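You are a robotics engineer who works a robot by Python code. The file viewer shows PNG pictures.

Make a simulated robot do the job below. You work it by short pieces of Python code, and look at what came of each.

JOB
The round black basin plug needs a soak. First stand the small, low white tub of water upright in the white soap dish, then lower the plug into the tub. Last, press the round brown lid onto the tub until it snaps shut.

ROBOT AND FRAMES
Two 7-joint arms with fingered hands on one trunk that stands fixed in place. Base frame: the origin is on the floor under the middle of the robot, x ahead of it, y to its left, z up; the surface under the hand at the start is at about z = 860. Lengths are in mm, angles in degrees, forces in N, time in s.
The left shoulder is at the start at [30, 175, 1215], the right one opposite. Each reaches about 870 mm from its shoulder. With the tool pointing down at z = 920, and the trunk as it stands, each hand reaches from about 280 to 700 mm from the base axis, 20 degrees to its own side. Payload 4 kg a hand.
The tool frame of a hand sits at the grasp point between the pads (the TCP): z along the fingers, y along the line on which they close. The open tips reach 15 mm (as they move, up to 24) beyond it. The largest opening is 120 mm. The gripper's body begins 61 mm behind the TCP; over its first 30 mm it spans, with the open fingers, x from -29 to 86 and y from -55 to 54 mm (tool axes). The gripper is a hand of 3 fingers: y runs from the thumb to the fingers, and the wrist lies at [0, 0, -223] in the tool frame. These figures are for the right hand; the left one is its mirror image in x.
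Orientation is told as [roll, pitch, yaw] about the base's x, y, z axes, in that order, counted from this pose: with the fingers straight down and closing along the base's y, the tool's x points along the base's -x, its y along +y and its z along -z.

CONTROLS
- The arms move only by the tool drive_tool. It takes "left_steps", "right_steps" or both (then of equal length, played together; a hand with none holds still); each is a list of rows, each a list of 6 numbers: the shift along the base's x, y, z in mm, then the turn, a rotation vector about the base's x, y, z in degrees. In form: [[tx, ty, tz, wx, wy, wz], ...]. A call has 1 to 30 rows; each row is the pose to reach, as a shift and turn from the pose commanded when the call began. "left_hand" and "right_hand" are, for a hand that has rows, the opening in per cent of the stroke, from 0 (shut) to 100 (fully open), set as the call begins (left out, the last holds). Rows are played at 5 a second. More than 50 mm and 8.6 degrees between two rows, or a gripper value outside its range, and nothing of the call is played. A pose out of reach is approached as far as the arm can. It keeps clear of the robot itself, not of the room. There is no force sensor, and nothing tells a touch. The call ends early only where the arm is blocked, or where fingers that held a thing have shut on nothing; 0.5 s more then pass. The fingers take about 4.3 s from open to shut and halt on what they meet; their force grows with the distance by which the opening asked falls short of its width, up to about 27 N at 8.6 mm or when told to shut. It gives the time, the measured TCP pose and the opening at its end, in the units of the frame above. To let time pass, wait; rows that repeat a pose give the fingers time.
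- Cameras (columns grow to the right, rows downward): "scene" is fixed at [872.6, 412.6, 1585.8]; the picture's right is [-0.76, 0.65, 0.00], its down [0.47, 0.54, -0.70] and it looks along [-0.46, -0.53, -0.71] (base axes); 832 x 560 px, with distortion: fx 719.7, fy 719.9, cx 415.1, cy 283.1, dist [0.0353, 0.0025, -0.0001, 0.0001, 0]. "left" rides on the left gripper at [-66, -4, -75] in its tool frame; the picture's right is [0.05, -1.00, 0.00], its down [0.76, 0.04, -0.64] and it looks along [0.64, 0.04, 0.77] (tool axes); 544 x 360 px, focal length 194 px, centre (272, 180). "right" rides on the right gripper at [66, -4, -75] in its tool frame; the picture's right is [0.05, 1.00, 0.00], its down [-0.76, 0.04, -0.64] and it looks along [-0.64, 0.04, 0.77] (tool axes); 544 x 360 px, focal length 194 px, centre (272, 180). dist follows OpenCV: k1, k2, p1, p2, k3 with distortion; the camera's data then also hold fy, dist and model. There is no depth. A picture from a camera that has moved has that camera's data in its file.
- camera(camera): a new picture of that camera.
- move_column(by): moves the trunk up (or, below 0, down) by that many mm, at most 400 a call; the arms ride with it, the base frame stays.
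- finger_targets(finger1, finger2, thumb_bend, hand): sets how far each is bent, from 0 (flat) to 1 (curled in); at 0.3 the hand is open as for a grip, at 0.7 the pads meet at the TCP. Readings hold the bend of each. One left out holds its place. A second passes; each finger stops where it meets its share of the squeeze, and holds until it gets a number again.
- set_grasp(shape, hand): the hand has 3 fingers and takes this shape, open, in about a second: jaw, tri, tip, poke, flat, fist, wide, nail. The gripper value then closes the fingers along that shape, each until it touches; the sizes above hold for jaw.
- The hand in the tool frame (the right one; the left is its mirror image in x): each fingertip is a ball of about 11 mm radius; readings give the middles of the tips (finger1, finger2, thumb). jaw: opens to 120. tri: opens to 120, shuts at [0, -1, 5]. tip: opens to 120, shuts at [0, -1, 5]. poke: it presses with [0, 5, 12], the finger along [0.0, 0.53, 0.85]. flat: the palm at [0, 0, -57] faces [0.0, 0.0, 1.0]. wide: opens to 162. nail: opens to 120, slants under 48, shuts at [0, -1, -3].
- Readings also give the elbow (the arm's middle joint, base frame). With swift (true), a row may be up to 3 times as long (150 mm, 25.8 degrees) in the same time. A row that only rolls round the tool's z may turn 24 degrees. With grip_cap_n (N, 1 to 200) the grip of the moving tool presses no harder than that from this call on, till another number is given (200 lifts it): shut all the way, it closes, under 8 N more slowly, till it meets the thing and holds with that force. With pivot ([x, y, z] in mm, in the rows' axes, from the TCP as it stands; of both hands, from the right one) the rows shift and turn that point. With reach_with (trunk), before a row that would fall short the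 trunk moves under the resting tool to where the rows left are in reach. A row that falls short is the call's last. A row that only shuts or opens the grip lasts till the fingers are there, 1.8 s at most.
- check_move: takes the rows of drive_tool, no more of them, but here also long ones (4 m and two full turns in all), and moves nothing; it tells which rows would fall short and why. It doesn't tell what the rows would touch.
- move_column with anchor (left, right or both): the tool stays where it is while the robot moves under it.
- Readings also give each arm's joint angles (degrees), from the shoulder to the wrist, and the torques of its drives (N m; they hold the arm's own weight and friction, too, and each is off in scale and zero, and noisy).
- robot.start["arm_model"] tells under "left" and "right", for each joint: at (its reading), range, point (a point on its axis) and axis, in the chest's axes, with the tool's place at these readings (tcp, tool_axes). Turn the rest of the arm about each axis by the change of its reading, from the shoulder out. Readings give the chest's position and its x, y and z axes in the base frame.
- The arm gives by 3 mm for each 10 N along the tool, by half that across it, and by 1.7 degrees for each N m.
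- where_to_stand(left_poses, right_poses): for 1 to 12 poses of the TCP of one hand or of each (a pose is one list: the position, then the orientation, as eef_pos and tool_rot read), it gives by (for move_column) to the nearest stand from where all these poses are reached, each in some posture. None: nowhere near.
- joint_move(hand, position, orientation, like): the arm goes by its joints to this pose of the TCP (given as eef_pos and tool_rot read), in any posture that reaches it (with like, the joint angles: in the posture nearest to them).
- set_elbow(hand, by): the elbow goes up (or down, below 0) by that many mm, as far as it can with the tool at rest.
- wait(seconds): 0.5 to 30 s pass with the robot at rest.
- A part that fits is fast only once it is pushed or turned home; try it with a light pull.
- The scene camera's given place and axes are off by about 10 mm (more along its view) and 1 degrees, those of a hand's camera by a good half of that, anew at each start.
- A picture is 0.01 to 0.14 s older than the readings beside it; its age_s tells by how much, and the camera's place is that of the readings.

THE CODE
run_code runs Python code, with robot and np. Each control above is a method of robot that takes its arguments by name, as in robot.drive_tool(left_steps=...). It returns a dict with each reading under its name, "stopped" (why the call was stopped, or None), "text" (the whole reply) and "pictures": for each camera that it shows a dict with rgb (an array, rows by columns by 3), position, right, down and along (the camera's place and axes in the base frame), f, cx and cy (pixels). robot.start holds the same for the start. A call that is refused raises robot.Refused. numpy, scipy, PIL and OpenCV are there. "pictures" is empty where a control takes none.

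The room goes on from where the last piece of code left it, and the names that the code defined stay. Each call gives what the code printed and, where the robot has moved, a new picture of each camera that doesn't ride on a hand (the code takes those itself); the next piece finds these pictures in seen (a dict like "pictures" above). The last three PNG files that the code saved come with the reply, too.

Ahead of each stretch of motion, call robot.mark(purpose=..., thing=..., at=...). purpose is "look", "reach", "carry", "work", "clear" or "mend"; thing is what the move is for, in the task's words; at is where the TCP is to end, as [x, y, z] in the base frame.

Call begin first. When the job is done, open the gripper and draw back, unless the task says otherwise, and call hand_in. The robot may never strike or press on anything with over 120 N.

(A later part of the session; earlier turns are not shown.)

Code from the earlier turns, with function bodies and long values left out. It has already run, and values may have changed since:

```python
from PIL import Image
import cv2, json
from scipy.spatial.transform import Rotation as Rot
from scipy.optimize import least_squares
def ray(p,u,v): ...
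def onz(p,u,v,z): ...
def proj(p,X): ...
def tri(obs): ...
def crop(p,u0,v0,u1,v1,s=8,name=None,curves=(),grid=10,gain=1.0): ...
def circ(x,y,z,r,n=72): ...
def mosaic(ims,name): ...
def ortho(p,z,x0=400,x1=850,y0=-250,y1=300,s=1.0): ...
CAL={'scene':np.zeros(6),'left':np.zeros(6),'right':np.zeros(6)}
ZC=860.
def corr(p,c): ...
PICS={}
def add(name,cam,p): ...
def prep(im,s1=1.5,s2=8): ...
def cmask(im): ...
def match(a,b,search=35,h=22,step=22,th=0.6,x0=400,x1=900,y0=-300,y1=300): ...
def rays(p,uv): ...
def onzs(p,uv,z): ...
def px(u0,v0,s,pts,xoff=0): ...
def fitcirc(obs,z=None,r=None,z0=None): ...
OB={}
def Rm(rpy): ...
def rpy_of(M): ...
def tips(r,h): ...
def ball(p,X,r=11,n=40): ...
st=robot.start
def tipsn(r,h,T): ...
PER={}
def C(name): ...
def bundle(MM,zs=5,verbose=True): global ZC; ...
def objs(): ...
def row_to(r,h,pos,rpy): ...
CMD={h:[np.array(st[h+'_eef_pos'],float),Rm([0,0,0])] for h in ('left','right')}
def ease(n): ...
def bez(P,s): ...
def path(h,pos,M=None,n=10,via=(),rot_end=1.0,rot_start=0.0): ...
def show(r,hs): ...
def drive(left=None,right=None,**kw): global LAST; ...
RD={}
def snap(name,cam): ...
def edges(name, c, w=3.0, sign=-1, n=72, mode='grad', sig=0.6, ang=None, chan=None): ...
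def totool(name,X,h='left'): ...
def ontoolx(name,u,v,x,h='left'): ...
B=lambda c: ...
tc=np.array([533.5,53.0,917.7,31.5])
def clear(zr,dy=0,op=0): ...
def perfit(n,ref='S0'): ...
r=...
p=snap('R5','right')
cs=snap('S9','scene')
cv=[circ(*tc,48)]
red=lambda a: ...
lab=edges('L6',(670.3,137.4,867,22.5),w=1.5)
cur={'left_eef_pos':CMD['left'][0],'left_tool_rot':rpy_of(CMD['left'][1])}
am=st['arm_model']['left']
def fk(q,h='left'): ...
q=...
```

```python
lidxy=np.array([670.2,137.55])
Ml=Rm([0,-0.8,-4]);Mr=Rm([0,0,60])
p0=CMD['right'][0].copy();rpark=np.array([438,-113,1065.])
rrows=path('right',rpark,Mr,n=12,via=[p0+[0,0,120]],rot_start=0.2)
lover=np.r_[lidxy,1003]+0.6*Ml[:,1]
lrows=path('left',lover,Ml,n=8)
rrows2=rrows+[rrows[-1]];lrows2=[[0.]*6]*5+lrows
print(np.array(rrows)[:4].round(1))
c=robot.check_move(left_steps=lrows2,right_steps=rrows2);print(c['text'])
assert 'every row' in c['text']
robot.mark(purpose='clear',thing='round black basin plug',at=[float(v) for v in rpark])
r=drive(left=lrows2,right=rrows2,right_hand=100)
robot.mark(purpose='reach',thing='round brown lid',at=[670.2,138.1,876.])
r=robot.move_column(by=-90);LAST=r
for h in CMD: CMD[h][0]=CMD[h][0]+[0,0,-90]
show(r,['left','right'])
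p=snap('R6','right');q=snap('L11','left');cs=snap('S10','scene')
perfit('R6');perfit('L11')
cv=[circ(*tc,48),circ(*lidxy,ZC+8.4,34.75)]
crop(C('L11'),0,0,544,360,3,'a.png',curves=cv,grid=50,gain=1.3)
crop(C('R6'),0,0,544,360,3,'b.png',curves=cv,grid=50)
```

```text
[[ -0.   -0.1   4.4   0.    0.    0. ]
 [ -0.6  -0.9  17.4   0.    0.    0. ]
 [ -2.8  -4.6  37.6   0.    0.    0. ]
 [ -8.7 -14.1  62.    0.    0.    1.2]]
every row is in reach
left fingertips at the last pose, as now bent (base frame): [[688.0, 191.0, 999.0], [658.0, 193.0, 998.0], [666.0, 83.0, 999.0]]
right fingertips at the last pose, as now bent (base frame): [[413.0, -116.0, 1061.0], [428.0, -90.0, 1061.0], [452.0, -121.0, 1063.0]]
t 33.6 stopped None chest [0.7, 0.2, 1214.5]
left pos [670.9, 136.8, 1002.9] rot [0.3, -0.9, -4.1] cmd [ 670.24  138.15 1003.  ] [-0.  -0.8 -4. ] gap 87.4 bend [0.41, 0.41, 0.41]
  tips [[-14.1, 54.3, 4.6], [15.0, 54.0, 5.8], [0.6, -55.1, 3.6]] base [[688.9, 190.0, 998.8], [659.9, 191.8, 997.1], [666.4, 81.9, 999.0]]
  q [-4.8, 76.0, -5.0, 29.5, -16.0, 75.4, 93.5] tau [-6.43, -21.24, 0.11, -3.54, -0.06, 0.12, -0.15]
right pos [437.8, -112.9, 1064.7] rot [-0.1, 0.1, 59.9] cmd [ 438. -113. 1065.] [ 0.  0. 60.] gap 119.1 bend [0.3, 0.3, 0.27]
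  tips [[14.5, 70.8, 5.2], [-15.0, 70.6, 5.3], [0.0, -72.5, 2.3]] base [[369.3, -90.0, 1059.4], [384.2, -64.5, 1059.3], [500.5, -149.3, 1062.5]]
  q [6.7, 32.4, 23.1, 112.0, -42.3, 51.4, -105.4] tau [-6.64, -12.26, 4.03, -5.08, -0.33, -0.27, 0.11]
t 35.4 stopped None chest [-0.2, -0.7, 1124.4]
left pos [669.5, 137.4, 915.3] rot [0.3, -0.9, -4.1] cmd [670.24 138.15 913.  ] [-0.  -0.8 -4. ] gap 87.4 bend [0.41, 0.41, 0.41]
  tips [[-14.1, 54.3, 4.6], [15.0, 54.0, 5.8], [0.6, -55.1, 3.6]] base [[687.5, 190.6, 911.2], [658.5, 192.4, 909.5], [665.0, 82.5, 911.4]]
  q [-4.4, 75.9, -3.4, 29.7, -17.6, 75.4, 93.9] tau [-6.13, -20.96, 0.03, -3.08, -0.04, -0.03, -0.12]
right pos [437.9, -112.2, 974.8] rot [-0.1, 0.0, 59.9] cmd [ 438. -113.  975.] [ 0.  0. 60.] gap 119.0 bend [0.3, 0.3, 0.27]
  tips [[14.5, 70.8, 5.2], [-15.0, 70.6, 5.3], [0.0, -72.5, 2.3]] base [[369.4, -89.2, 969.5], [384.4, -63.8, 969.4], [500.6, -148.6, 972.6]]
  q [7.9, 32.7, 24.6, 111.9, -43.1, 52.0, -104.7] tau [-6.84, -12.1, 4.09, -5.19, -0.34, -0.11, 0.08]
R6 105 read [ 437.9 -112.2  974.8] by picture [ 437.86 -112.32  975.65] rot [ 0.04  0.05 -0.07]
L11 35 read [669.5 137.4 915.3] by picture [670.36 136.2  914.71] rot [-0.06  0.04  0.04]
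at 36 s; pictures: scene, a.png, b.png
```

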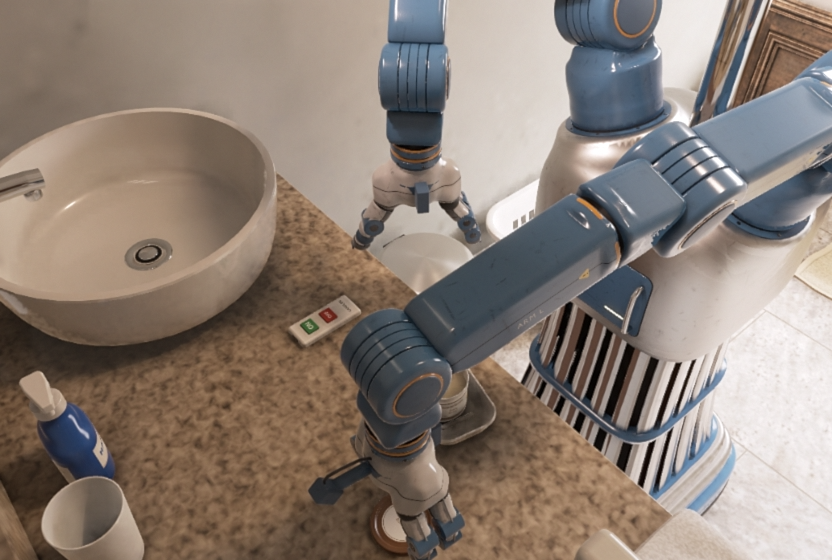

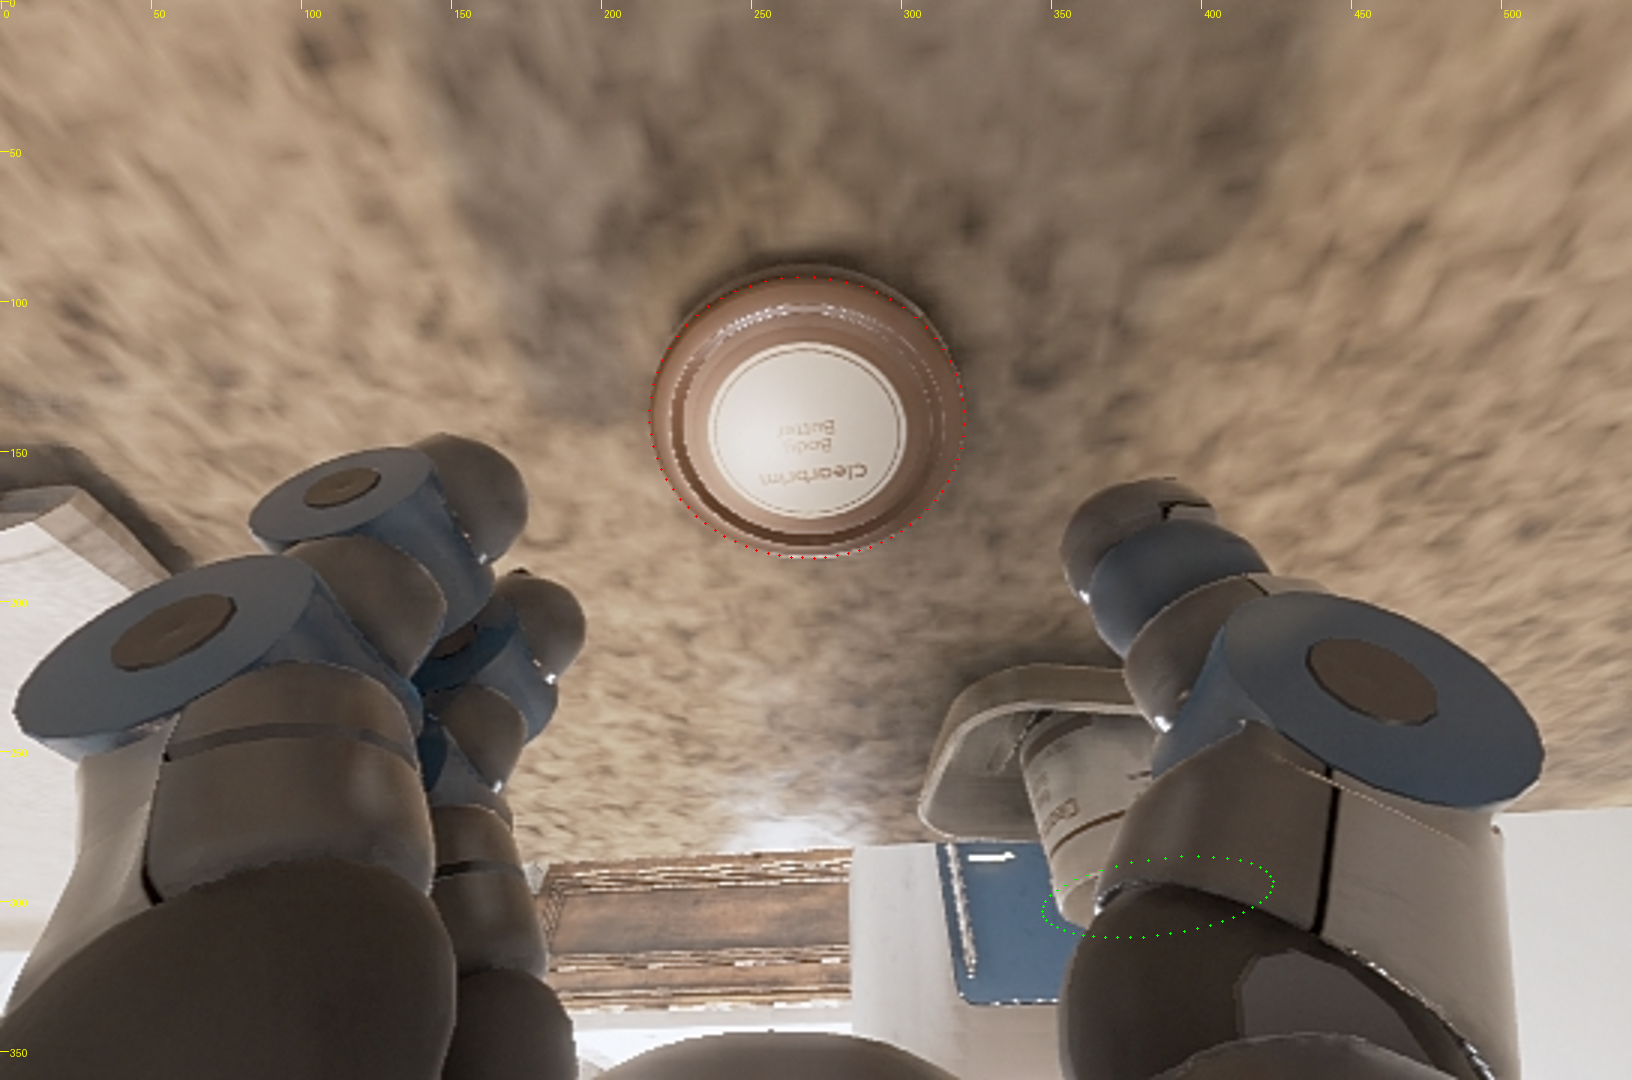

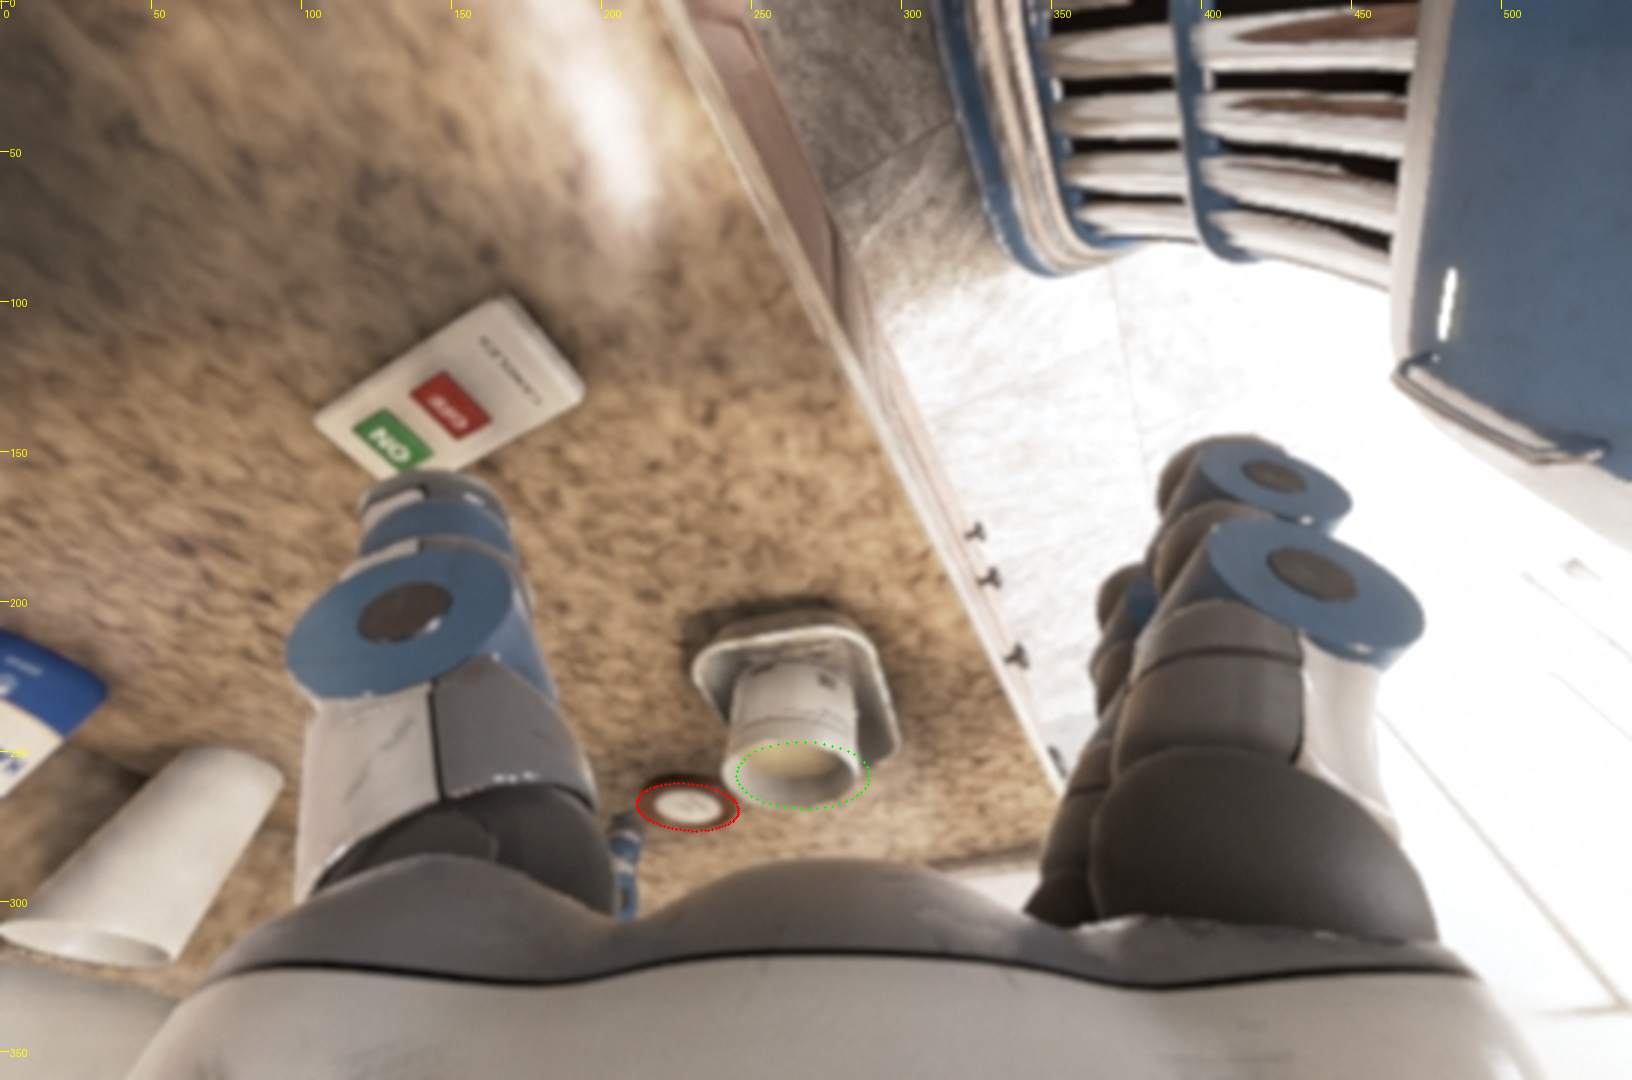

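```python
cv=[circ(*tc,36),circ(tc[0],tc[1],tc[2]-48,31.3,36)]
mosaic([crop(C('R6'),222,195,310,280,10,curves=cv,gain=1.2),crop(C('L11'),298,212,392,318,8,curves=cv,gain=1.6)],'a.png')
mosaic([crop(C(n),410,350,505,455,8,curves=cv,gain=1.5) for n in ('S0','S10')],'b.png')
ims=[]
for n in ('R6','L11','S10'):
    o=[cv2.cvtColor(ortho(C(p),ZC+22.7,460,610,-40,130,3.2),cv2.COLOR_RGB2GRAY) for p in ('S0',n,n)]
    ims.append(Image.fromarray(np.stack([cv2.normalize(k,None,0,255,cv2.NORM_MINMAX) for k in o],2)))
mosaic(ims,'c.png')
```

```text
at 36 s; pictures: a.png, b.png, c.png
```

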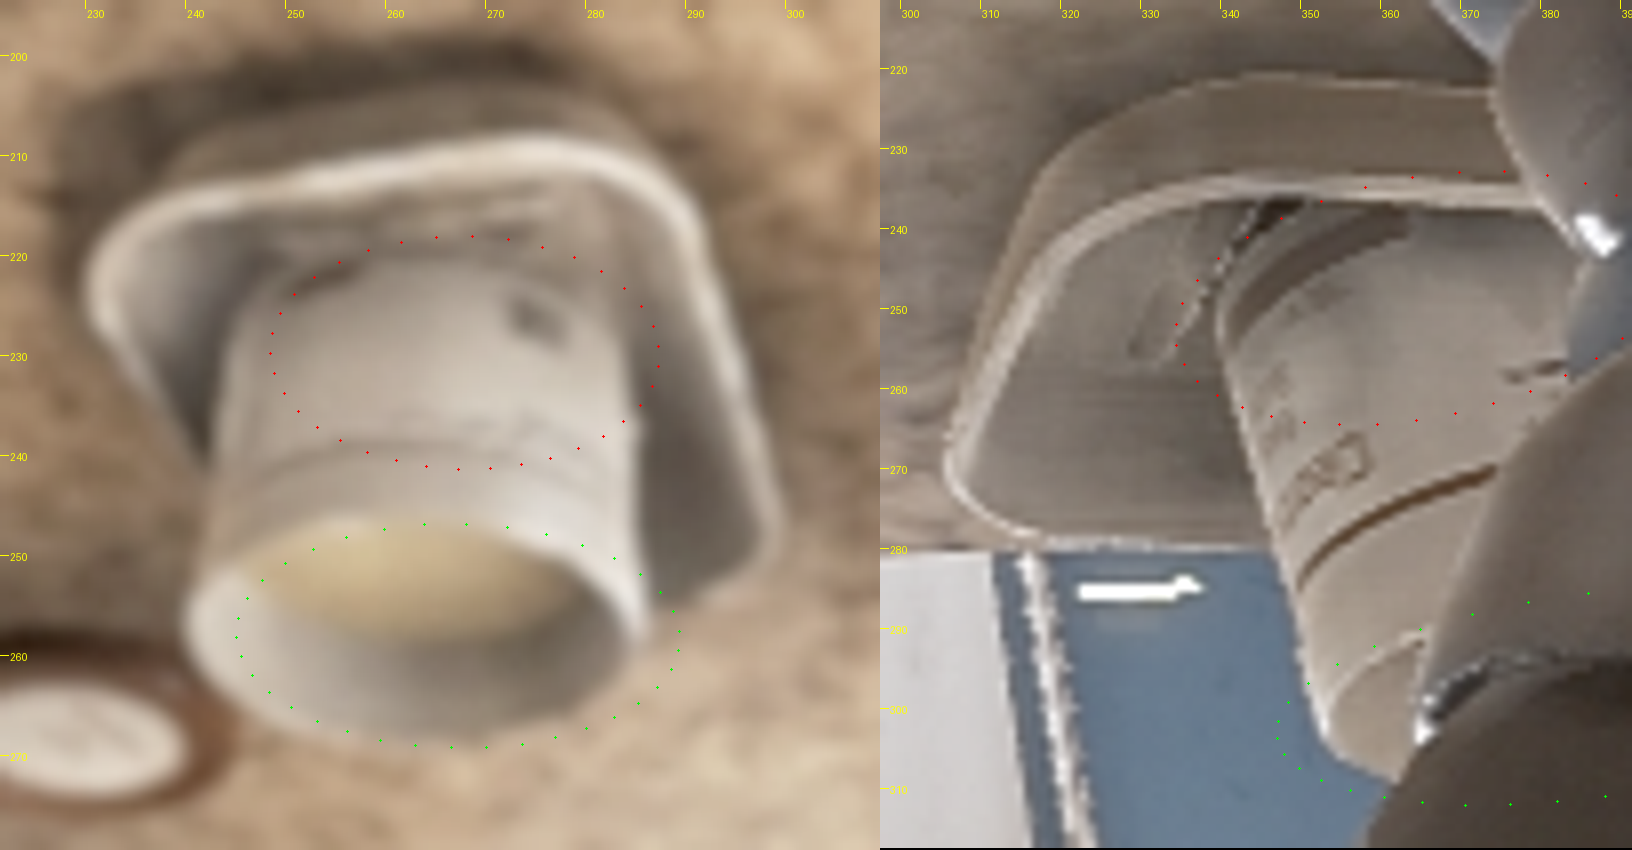

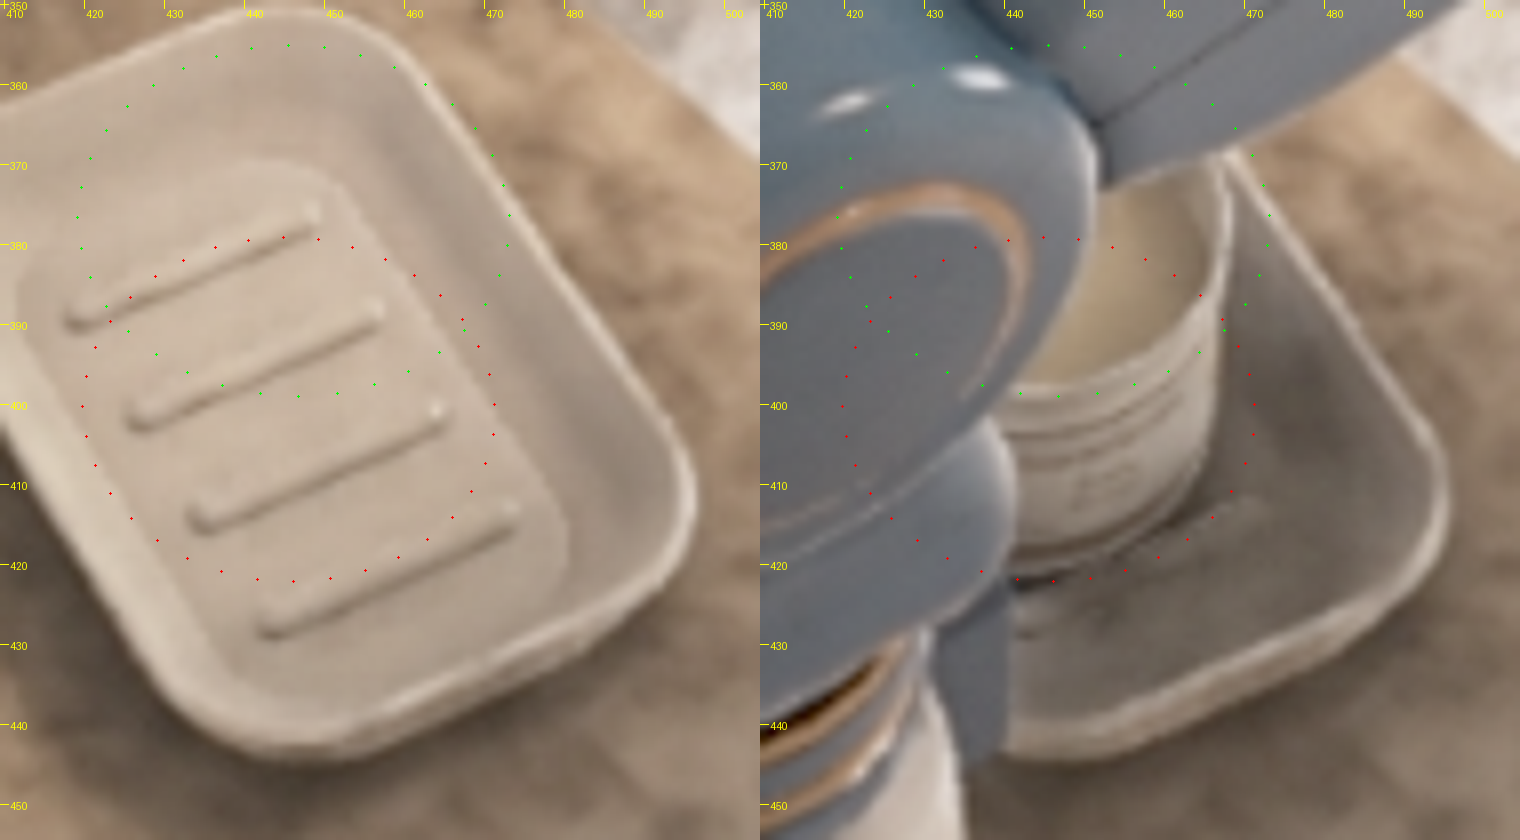

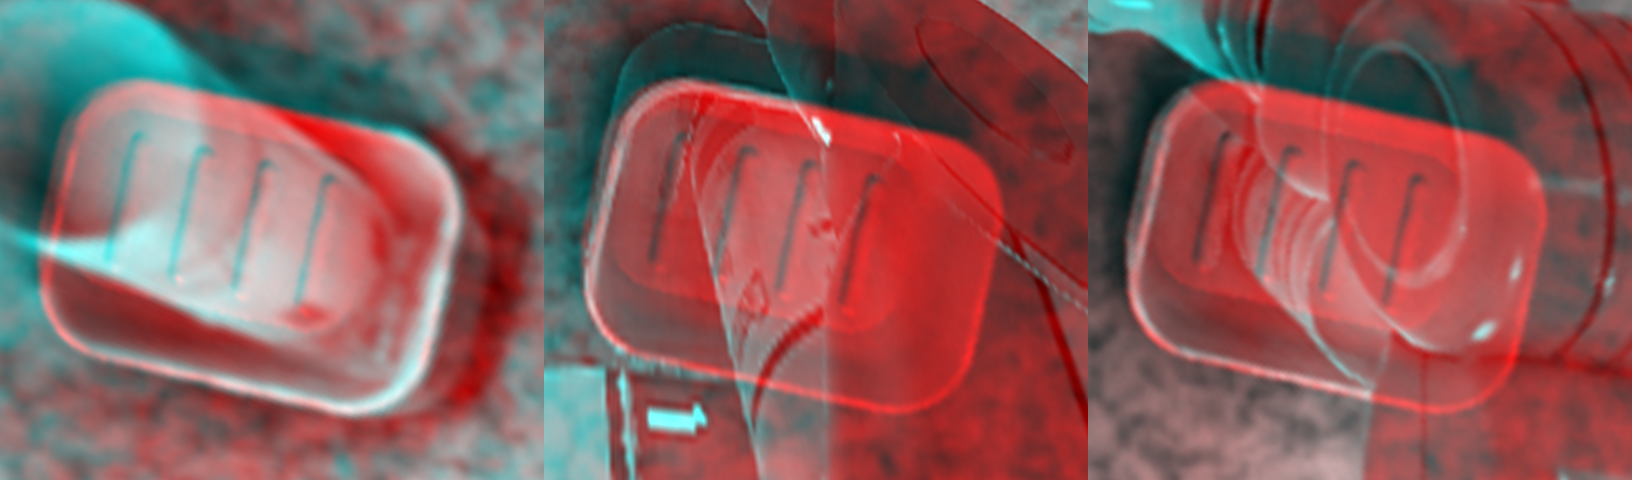

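```python
def frame(ax,ay): return Rot.from_rotvec([ax,ay,0],degrees=True).as_matrix()
def fit3(circs,sils=(),x0=(538,50,917.7,0,0),rs=None,prior=20):
    # circs: (pic,uv,dz,r); sils: (pic,uv) tangent to the wall of radius rs (free if None)
    def res(x):
        M=frame(x[3],x[4]);n=M[:,2];r=[]
        for nm,uv,dz,rr in circs:
            p=C(nm);d=rays(p,uv);c=x[:3]+dz*n;t=((c-p['position'])@n)/(d@n)
            X=p['position']+d*t[:,None]-c;L_=np.linalg.norm(X,axis=1);e=X/L_[:,None]
            tg=np.cross(n,e);m=np.cross(d,tg);m/=np.linalg.norm(m,axis=1)[:,None]
            r.append((L_-rr)*np.abs((m*e).sum(1)))
        for nm,uv in sils:
            p=C(nm);d=rays(p,uv);m=np.cross(d,n);m/=np.linalg.norm(m,axis=1)[:,None]
            r.append(np.abs(m@(x[:3]-p['position']))-(rs or x[5]))
        r.append(np.r_[x[3:5]/prior,(x[5]-31.5)/10])
        return np.concatenate(r)
    s=least_squares(res,np.r_[x0,31.5],loss='soft_l1',f_scale=0.4)
    return s.x,np.abs(s.fun).mean().round(2),np.sqrt(np.diag(np.linalg.inv(s.jac.T@s.jac)))*0.4
cR=px(222,195,10,[(192,620),(225,572),(310,532),(420,517),(530,532),(610,575),(640,630),(600,695),(520,733),(420,743),(310,725),(225,680)])
cL=px(298,212,8,[(1326,725),(1335,695),(1370,660),(1420,635),(1345,757),(1390,777)],880)
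cS=px(410,350,8,[(1220,170),(1227,225),(1208,290),(1160,345),(1095,378),(1030,390)],760)
sR=px(222,195,10,[(228,345),(218,420),(205,520),(622,340),(635,440),(642,540)])
sL=px(298,212,8,[(1219,340),(1238,410),(1258,480),(1277,555),(1297,635),(1312,695)],880)
sS=px(410,350,8,[(1208,440),(1215,370),(1224,300)],760)
print(fit3([('R6',cR,0,31.5),('L11',cL,0,31.5),('S10',cS,0,31.5)],[('R6',sR),('L11',sL),('S10',sS)]))
lab=edges('L11',(*lidxy,867,22.4),w=1.2);print(fitcirc([('L11',lab)],z=866.9))
```

```text
(array([537.33,  48.27, 918.08,  -0.72,  -0.38,  31.71]), np.float64(0.18), array([0.2 , 0.15, 0.15, 0.28, 0.33, 0.15]))
(array([670.18, 137.58, 866.9 ,  22.18]), np.float64(0.05))
at 36 s; pictures: none, as the robot has not moved
```

```python
tc=np.array([537.3,48.3,918.0,31.5])
g=CMD['left'][0]+[0,0.5,-40]
rows=path('left',g,Rm([0,-0.5,-4]),n=7)
print(robot.check_move(left_steps=rows)['text'])
robot.mark(purpose='reach',thing='round brown lid',at=[670.2,137.,875.])
r=drive(left=rows,left_hand=64)
q=snap('L12','left');p=snap('R7','right');cs=snap('S11','scene')
perfit('L12')
cv=[circ(*lidxy,ZC+8.4,34.75)]
crop(C('L12'),110,70,440,270,5,'a.png',curves=cv,grid=50,gain=1.5)
mosaic([crop(cs,350,470,460,560,8,curves=cv,gain=1.5),crop(p,190,235,270,305,9,gain=1.3)],'b.png')
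```

```text
every row is in reach
left fingertips at the last pose, as now bent (base frame): [[689.0, 191.0, 868.0], [659.0, 193.0, 868.0], [666.0, 83.0, 869.0]]
t 41.2 stopped None chest [-0.6, -0.9, 1124.4]
left pos [670.4, 138.7, 877.5] rot [0.2, -0.7, -4.1] cmd [670.24 138.65 873.  ] [ 0.  -0.5 -4. ] gap 77.0 bend [0.45, 0.45, 0.44]
  tips [[-14.7, 49.1, 5.5], [14.7, 49.1, 4.7], [-0.6, -50.5, 3.9]] base [[688.6, 186.6, 872.4], [659.3, 188.7, 872.8], [667.4, 88.3, 873.4]]
  q [-3.2, 80.7, -3.7, 26.3, -17.4, 74.0, 93.3] tau [-5.12, -18.27, -0.2, -2.01, 0.03, 0.14, -0.11]
L12 8 read [670.4 138.7 877.5] by picture [671.81 138.66 877.59] rot [-0.09 -0.11 -0.1 ]
at 42 s; pictures: scene, a.png, b.png
```

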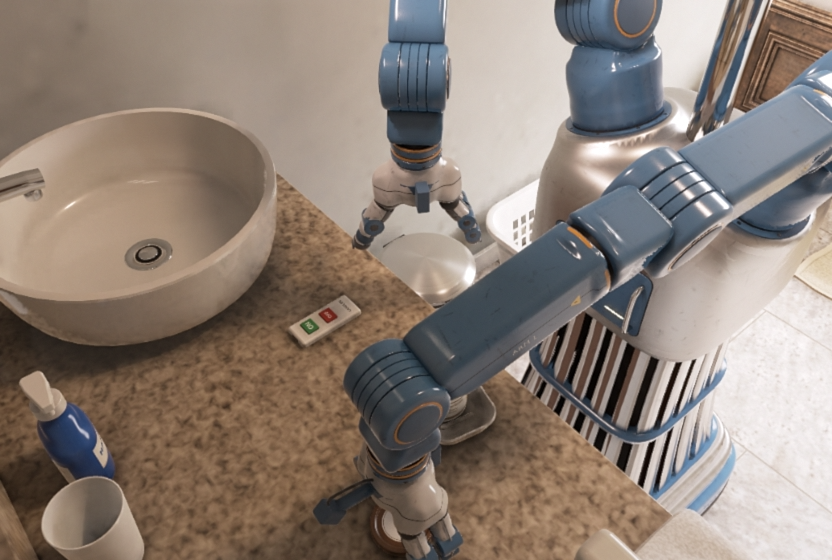

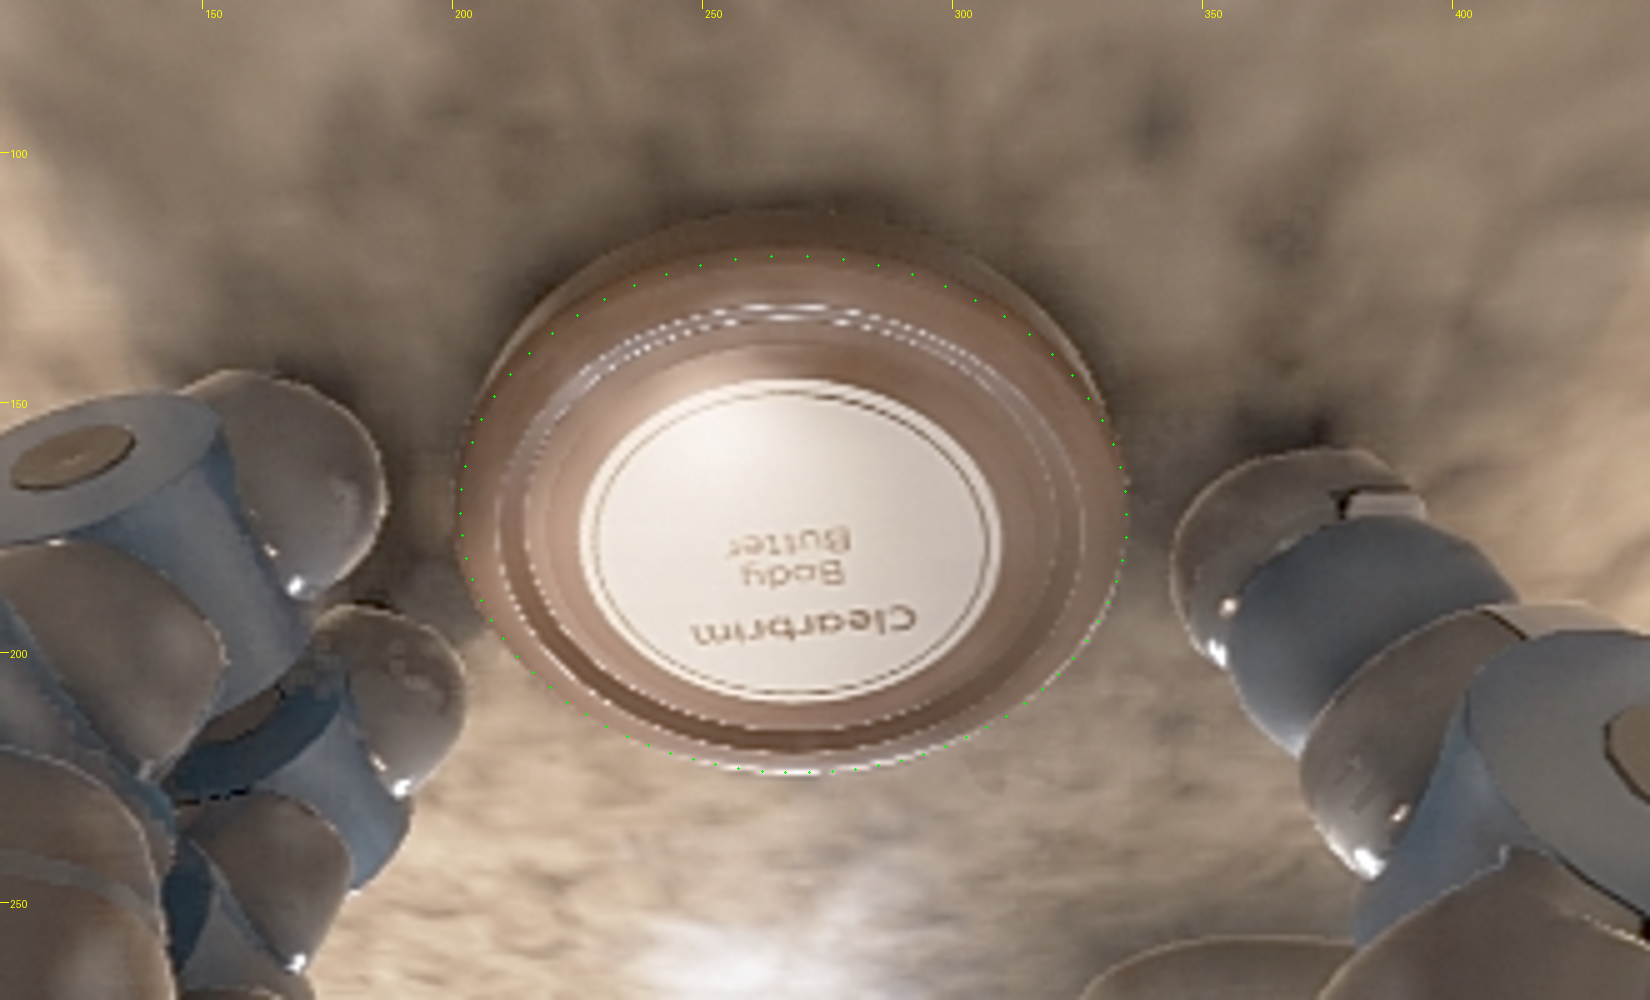

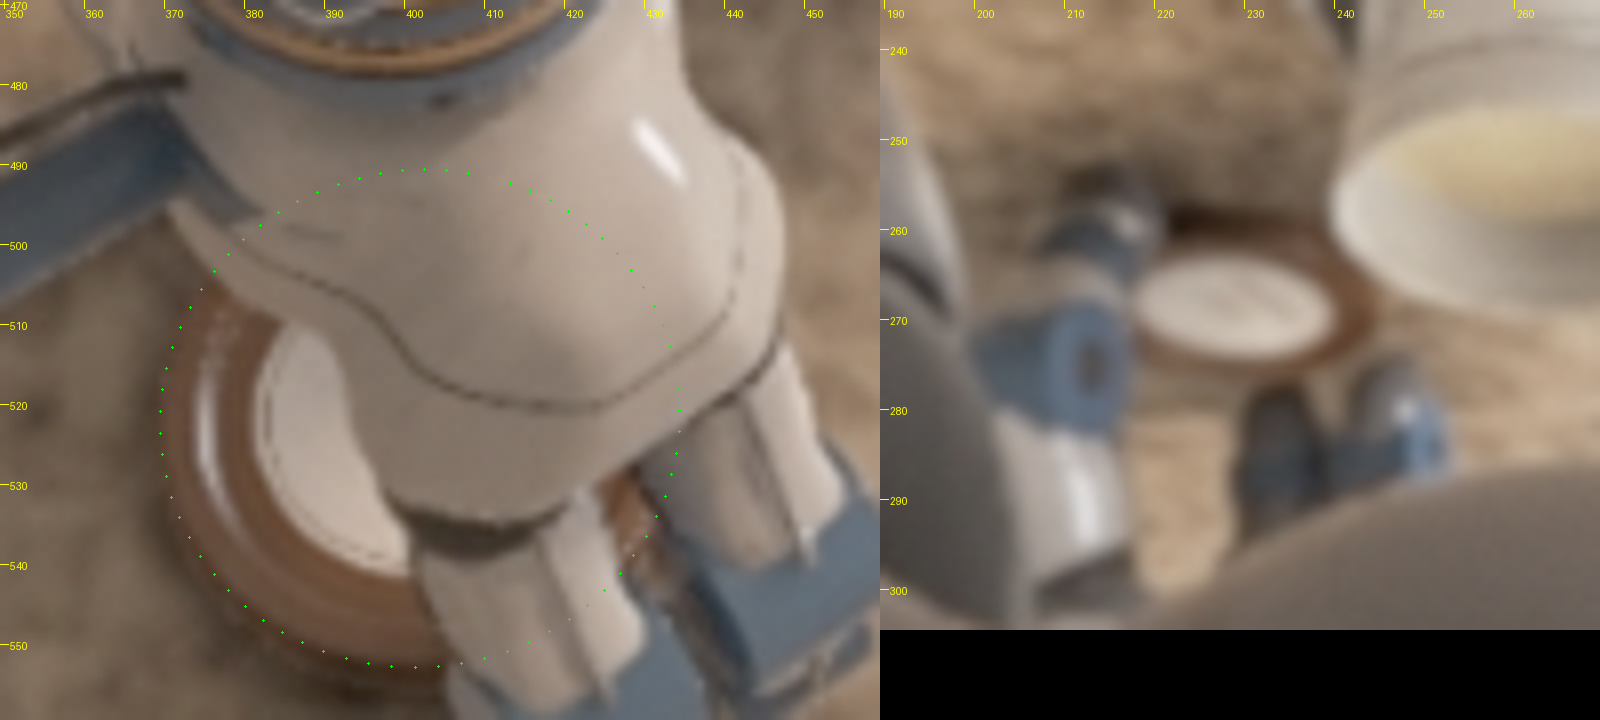

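```python
r=drive(left=[[-0.8,-1.2,0,0,0,0]]*2,left_hand=0,grip_cap_n=5)
print(r['text'])
q=snap('L13','left')
def lidpose(n,guess):
    lab=edges(n,(*guess,22.2),w=1.8,sig=0.8)
    x=fit3([(n,lab,0,22.2)],x0=(*guess,0,0))
    return x
print(lidpose('L12',(*lidxy,866.9)),lidpose('L13',(*lidxy,866.9)))
cv=[circ(*lidxy,ZC+8.4,34.75)]
crop(C('L13'),110,70,440,270,5,'a.png',curves=cv,grid=50,gain=1.5)
```

```text
t 45.9 stopped None chest [-0.6, -0.8, 1124.4]
left pos [668.7, 137.4, 877.1] rot [0.0, -0.5, -4.1] cmd [669.44 137.45 873.  ] [ 0.  -0.5 -4. ] gap 66.4 bend [0.49, 0.47, 0.48]
  tips [[-15.3, 42.1, 4.1], [15.1, 46.6, 4.1], [0.4, -44.9, 2.9]] base [[687.0, 178.3, 873.1], [657.0, 185.0, 872.9], [665.1, 92.6, 874.2]]
  q [-3.2, 79.8, -3.6, 28.2, -17.2, 73.2, 93.5] tau [-4.67, -17.54, -0.14, -1.57, 0.12, 0.07, -0.13]
time: 45.9
left_eef_pos: [668.7, 137.4, 877.1]
left_tool_rot: [0.0, -0.5, -4.1]
left_finger_gap: 66.4
left_shape: jaw
left_bend: [0.49, 0.47, 0.48]
left_fingertips: [[-15.3, 42.1, 4.1], [15.1, 46.6, 4.1], [0.4, -44.9, 2.9]]
left_joint angles: [-3.2, 79.8, -3.6, 28.2, -17.2, 73.2, 93.5]
left_joint torques: [-4.67, -17.54, -0.14, -1.57, 0.12, 0.07, -0.13]
left_elbow: [361.4, 168.3, 1154.0]
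right_eef_pos: [437.6, -112.2, 974.7]
right_tool_rot: [-0.1, 0.1, 59.9]
right_finger_gap: 118.9
right_shape: jaw
right_bend: [0.3, 0.3, 0.26]
right_fingertips: [[14.5, 70.8, 5.2], [-15.0, 70.6, 5.3], [0.0, -72.5, 2.3]]
right_joint angles: [7.9, 32.8, 24.6, 111.8, -43.1, 52.0, -104.7]
right_joint torques: [-6.93, -12.77, 4.59, -5.16, -0.28, -0.17, 0.07]
right_elbow: [235.8, -276.8, 1365.4]
left joints allow a turn about the tool's z of: [270.0, -80.0]
trunk travel left (down, up): [-187.0, 353.0]
chest position: [-0.6, -0.8, 1124.4]
chest axes: [[1.0, 0.0, 0.0001], [0.0, 1.0, 0.0001], [-0.0001, -0.0001, 1.0]]
(array([671.14, 137.78, 867.62,   0.01,  -0.13,  31.5 ]), np.float64(0.02), array([0.24, 0.09, 0.31, 0.47, 0.48, 4.  ])) (array([668.84, 136.36, 867.55,   0.15,   0.06,  31.5 ]), np.float64(0.03), array([0.31, 0.11, 0.4 , 0.99, 0.73, 4.  ]))
at 46 s; pictures: scene, a.png
```

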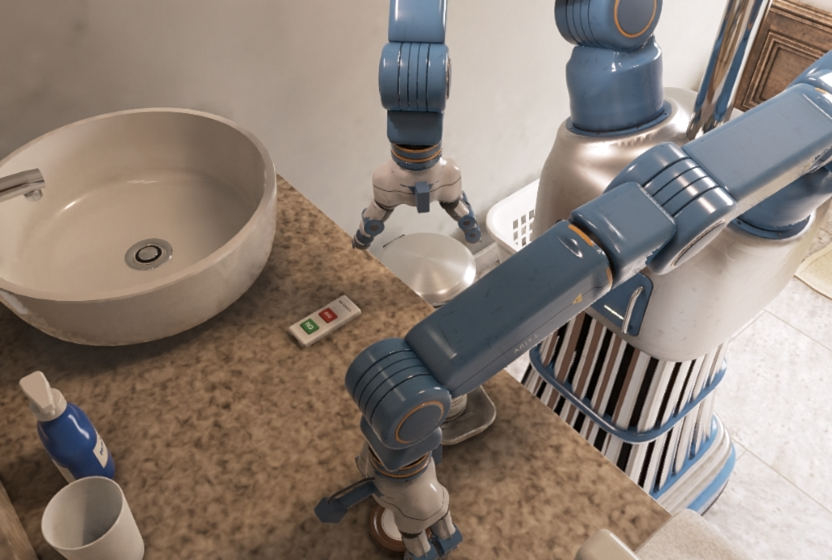

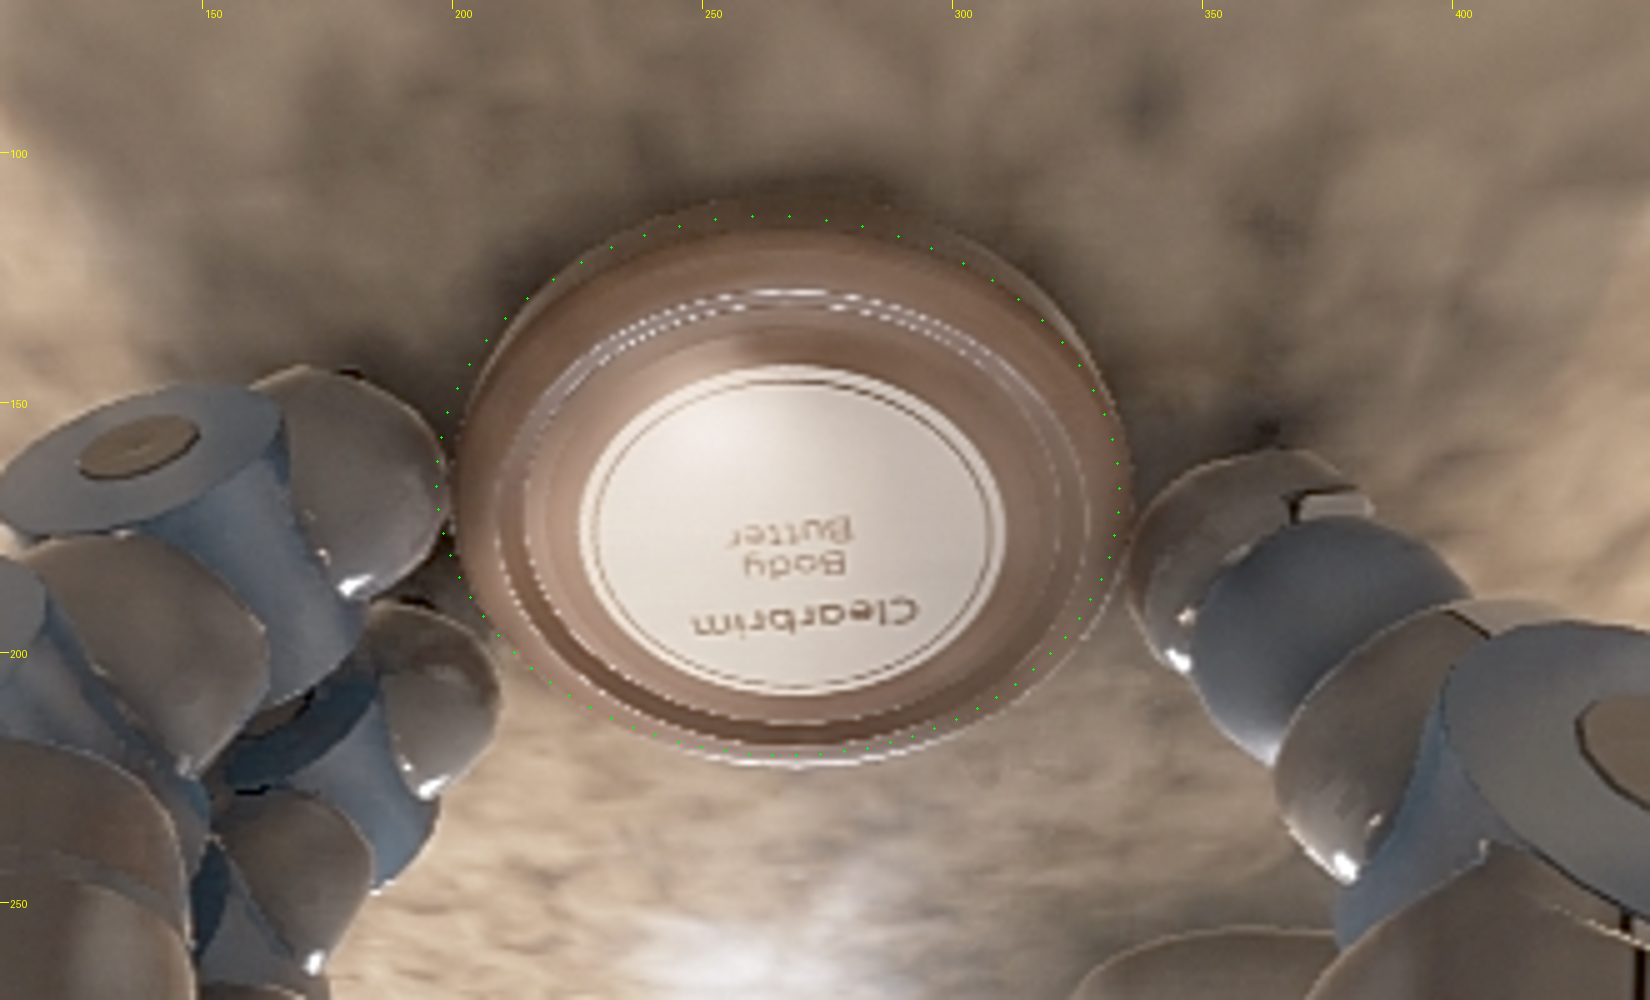

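```python
r=drive(left=[[0,0,1.5,0,0,0],[0,0,2.3,0,0,0],[0,0,2.3,0,0,0]],left_hand=0,grip_cap_n=7)
q=snap('L14','left')
print(lidpose('L14',(*lidxy,866.9)))
crop(C('L14'),110,70,440,270,5,'a.png',curves=cv,grid=50,gain=1.5)
```

```text
t 50.1 stopped None chest [-0.4, -0.8, 1124.3]
left pos [668.9, 137.8, 877.3] rot [0.0, -0.5, -4.1] cmd [669.44 137.45 875.3 ] [ 0.  -0.5 -4. ] gap 62.9 bend [0.49, 0.5, 0.48]
  tips [[-14.9, 41.0, 5.0], [15.2, 40.1, 5.5], [0.4, -44.9, 2.9]] base [[686.7, 177.6, 872.4], [656.7, 178.9, 871.7], [665.3, 93.0, 874.4]]
  q [-3.2, 79.7, -3.6, 28.2, -17.2, 73.2, 93.5] tau [-6.11, -19.48, 0.33, -2.51, 0.09, -0.01, -0.14]
(array([669.29, 136.85, 867.57,   0.15,  -0.06,  31.5 ]), np.float64(0.03), array([0.23, 0.09, 0.31, 0.49, 0.49, 4.  ]))
at 50 s; pictures: scene, a.png
```

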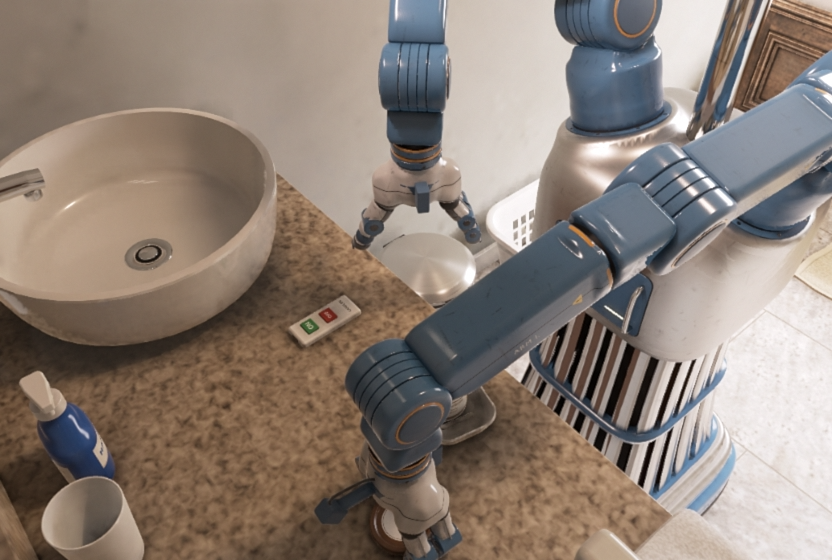

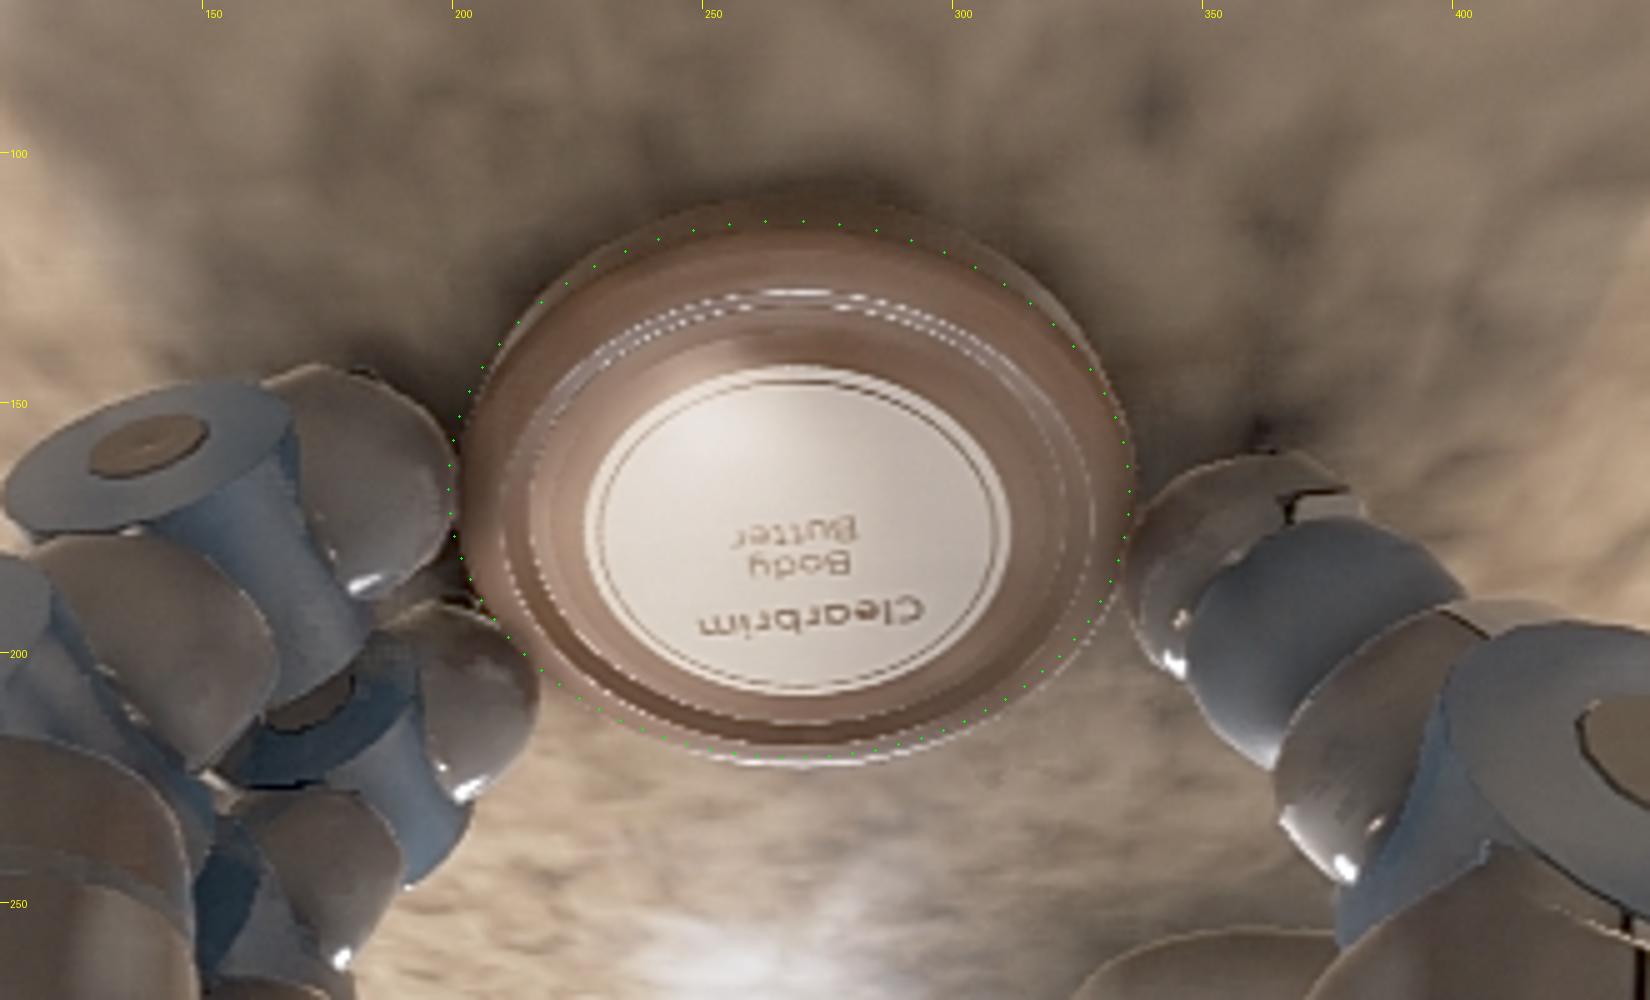

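```python
l0=totool('L14',lidpose('L14',(*lidxy,866.9))[0][:3]);print(l0)
robot.mark(purpose='carry',thing='round brown lid',at=[537.,49.,930.])
r=drive(left=[[0,0,2,0,0,0],[-0.3,0,6,0,0,0],[-1.5,-0.5,11,0,0,0],[-3,-1.5,16,0,0,0]])
q=snap('L15','left')
def lidnow(n,l):
    r=RD[n];g=np.array(r['left_eef_pos'])+Rm(r['left_tool_rot'])@l
    x=lidpose(n,g);return totool(n,x[0][:3]),x
l1,x=lidnow('L15',l0);print(l1,x)
crop(C('L15'),110,70,440,270,5,'a.png',grid=50,gain=1.5)
if np.linalg.norm(l1-l0)<0.9 and x[1]<0.1 and r['left_finger_gap']>61:
    p0=CMD['left'][0].copy()
    lo=np.r_[tc[:2],tc[2]+18.3+10]-CMD['left'][1]@np.r_[l1[:2],0]
    rows=path('left',lo,n=13,via=[p0+[-10,-5,65],lo+[15,10,25]])
    X=np.array(rows)[:,:3]+p0;print([(round(np.linalg.norm(k[:2]-lo[:2])),round(k[2]-18.3-tc[2])) for k in X])
    r=drive(left=rows)
    q=snap('L16','left');p=snap('R8','right')
    l2,x=lidnow('L16',l1);print(l2,x)
    crop(C('L16'),110,50,440,250,5,'a.png',grid=50,gain=1.5,curves=[circ(*tc)])
    crop(C('R8'),200,195,330,300,9,'b.png',gain=1.3,curves=[circ(*tc,36)])
```

```text
[-0.37 -0.92  9.73]
t 51.7 stopped None chest [-0.1, -0.7, 1124.3]
left pos [666.6, 136.2, 891.7] rot [-0.1, -0.6, -4.1] cmd [666.44 135.95 891.3 ] [ 0.  -0.5 -4. ] gap 63.7 bend [0.5, 0.5, 0.48]
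  tips [[-14.2, 41.3, 3.9], [14.6, 40.3, 3.8], [0.4, -44.9, 2.9]] base [[683.8, 176.4, 887.9], [655.0, 177.4, 887.7], [663.0, 91.4, 888.9]]
  q [-4.0, 76.5, -3.7, 32.5, -17.1, 72.3, 94.3] tau [-6.3, -20.62, 0.39, -3.52, -0.06, 0.23, -0.15]
[-0.7  -2.01 10.84] (array([667.26, 134.12, 880.87,  -0.03,   0.04,  31.5 ]), np.float64(0.02), array([0.24, 0.09, 0.33, 0.67, 0.54, 4.  ]))
at 52 s; pictures: scene, a.png
```

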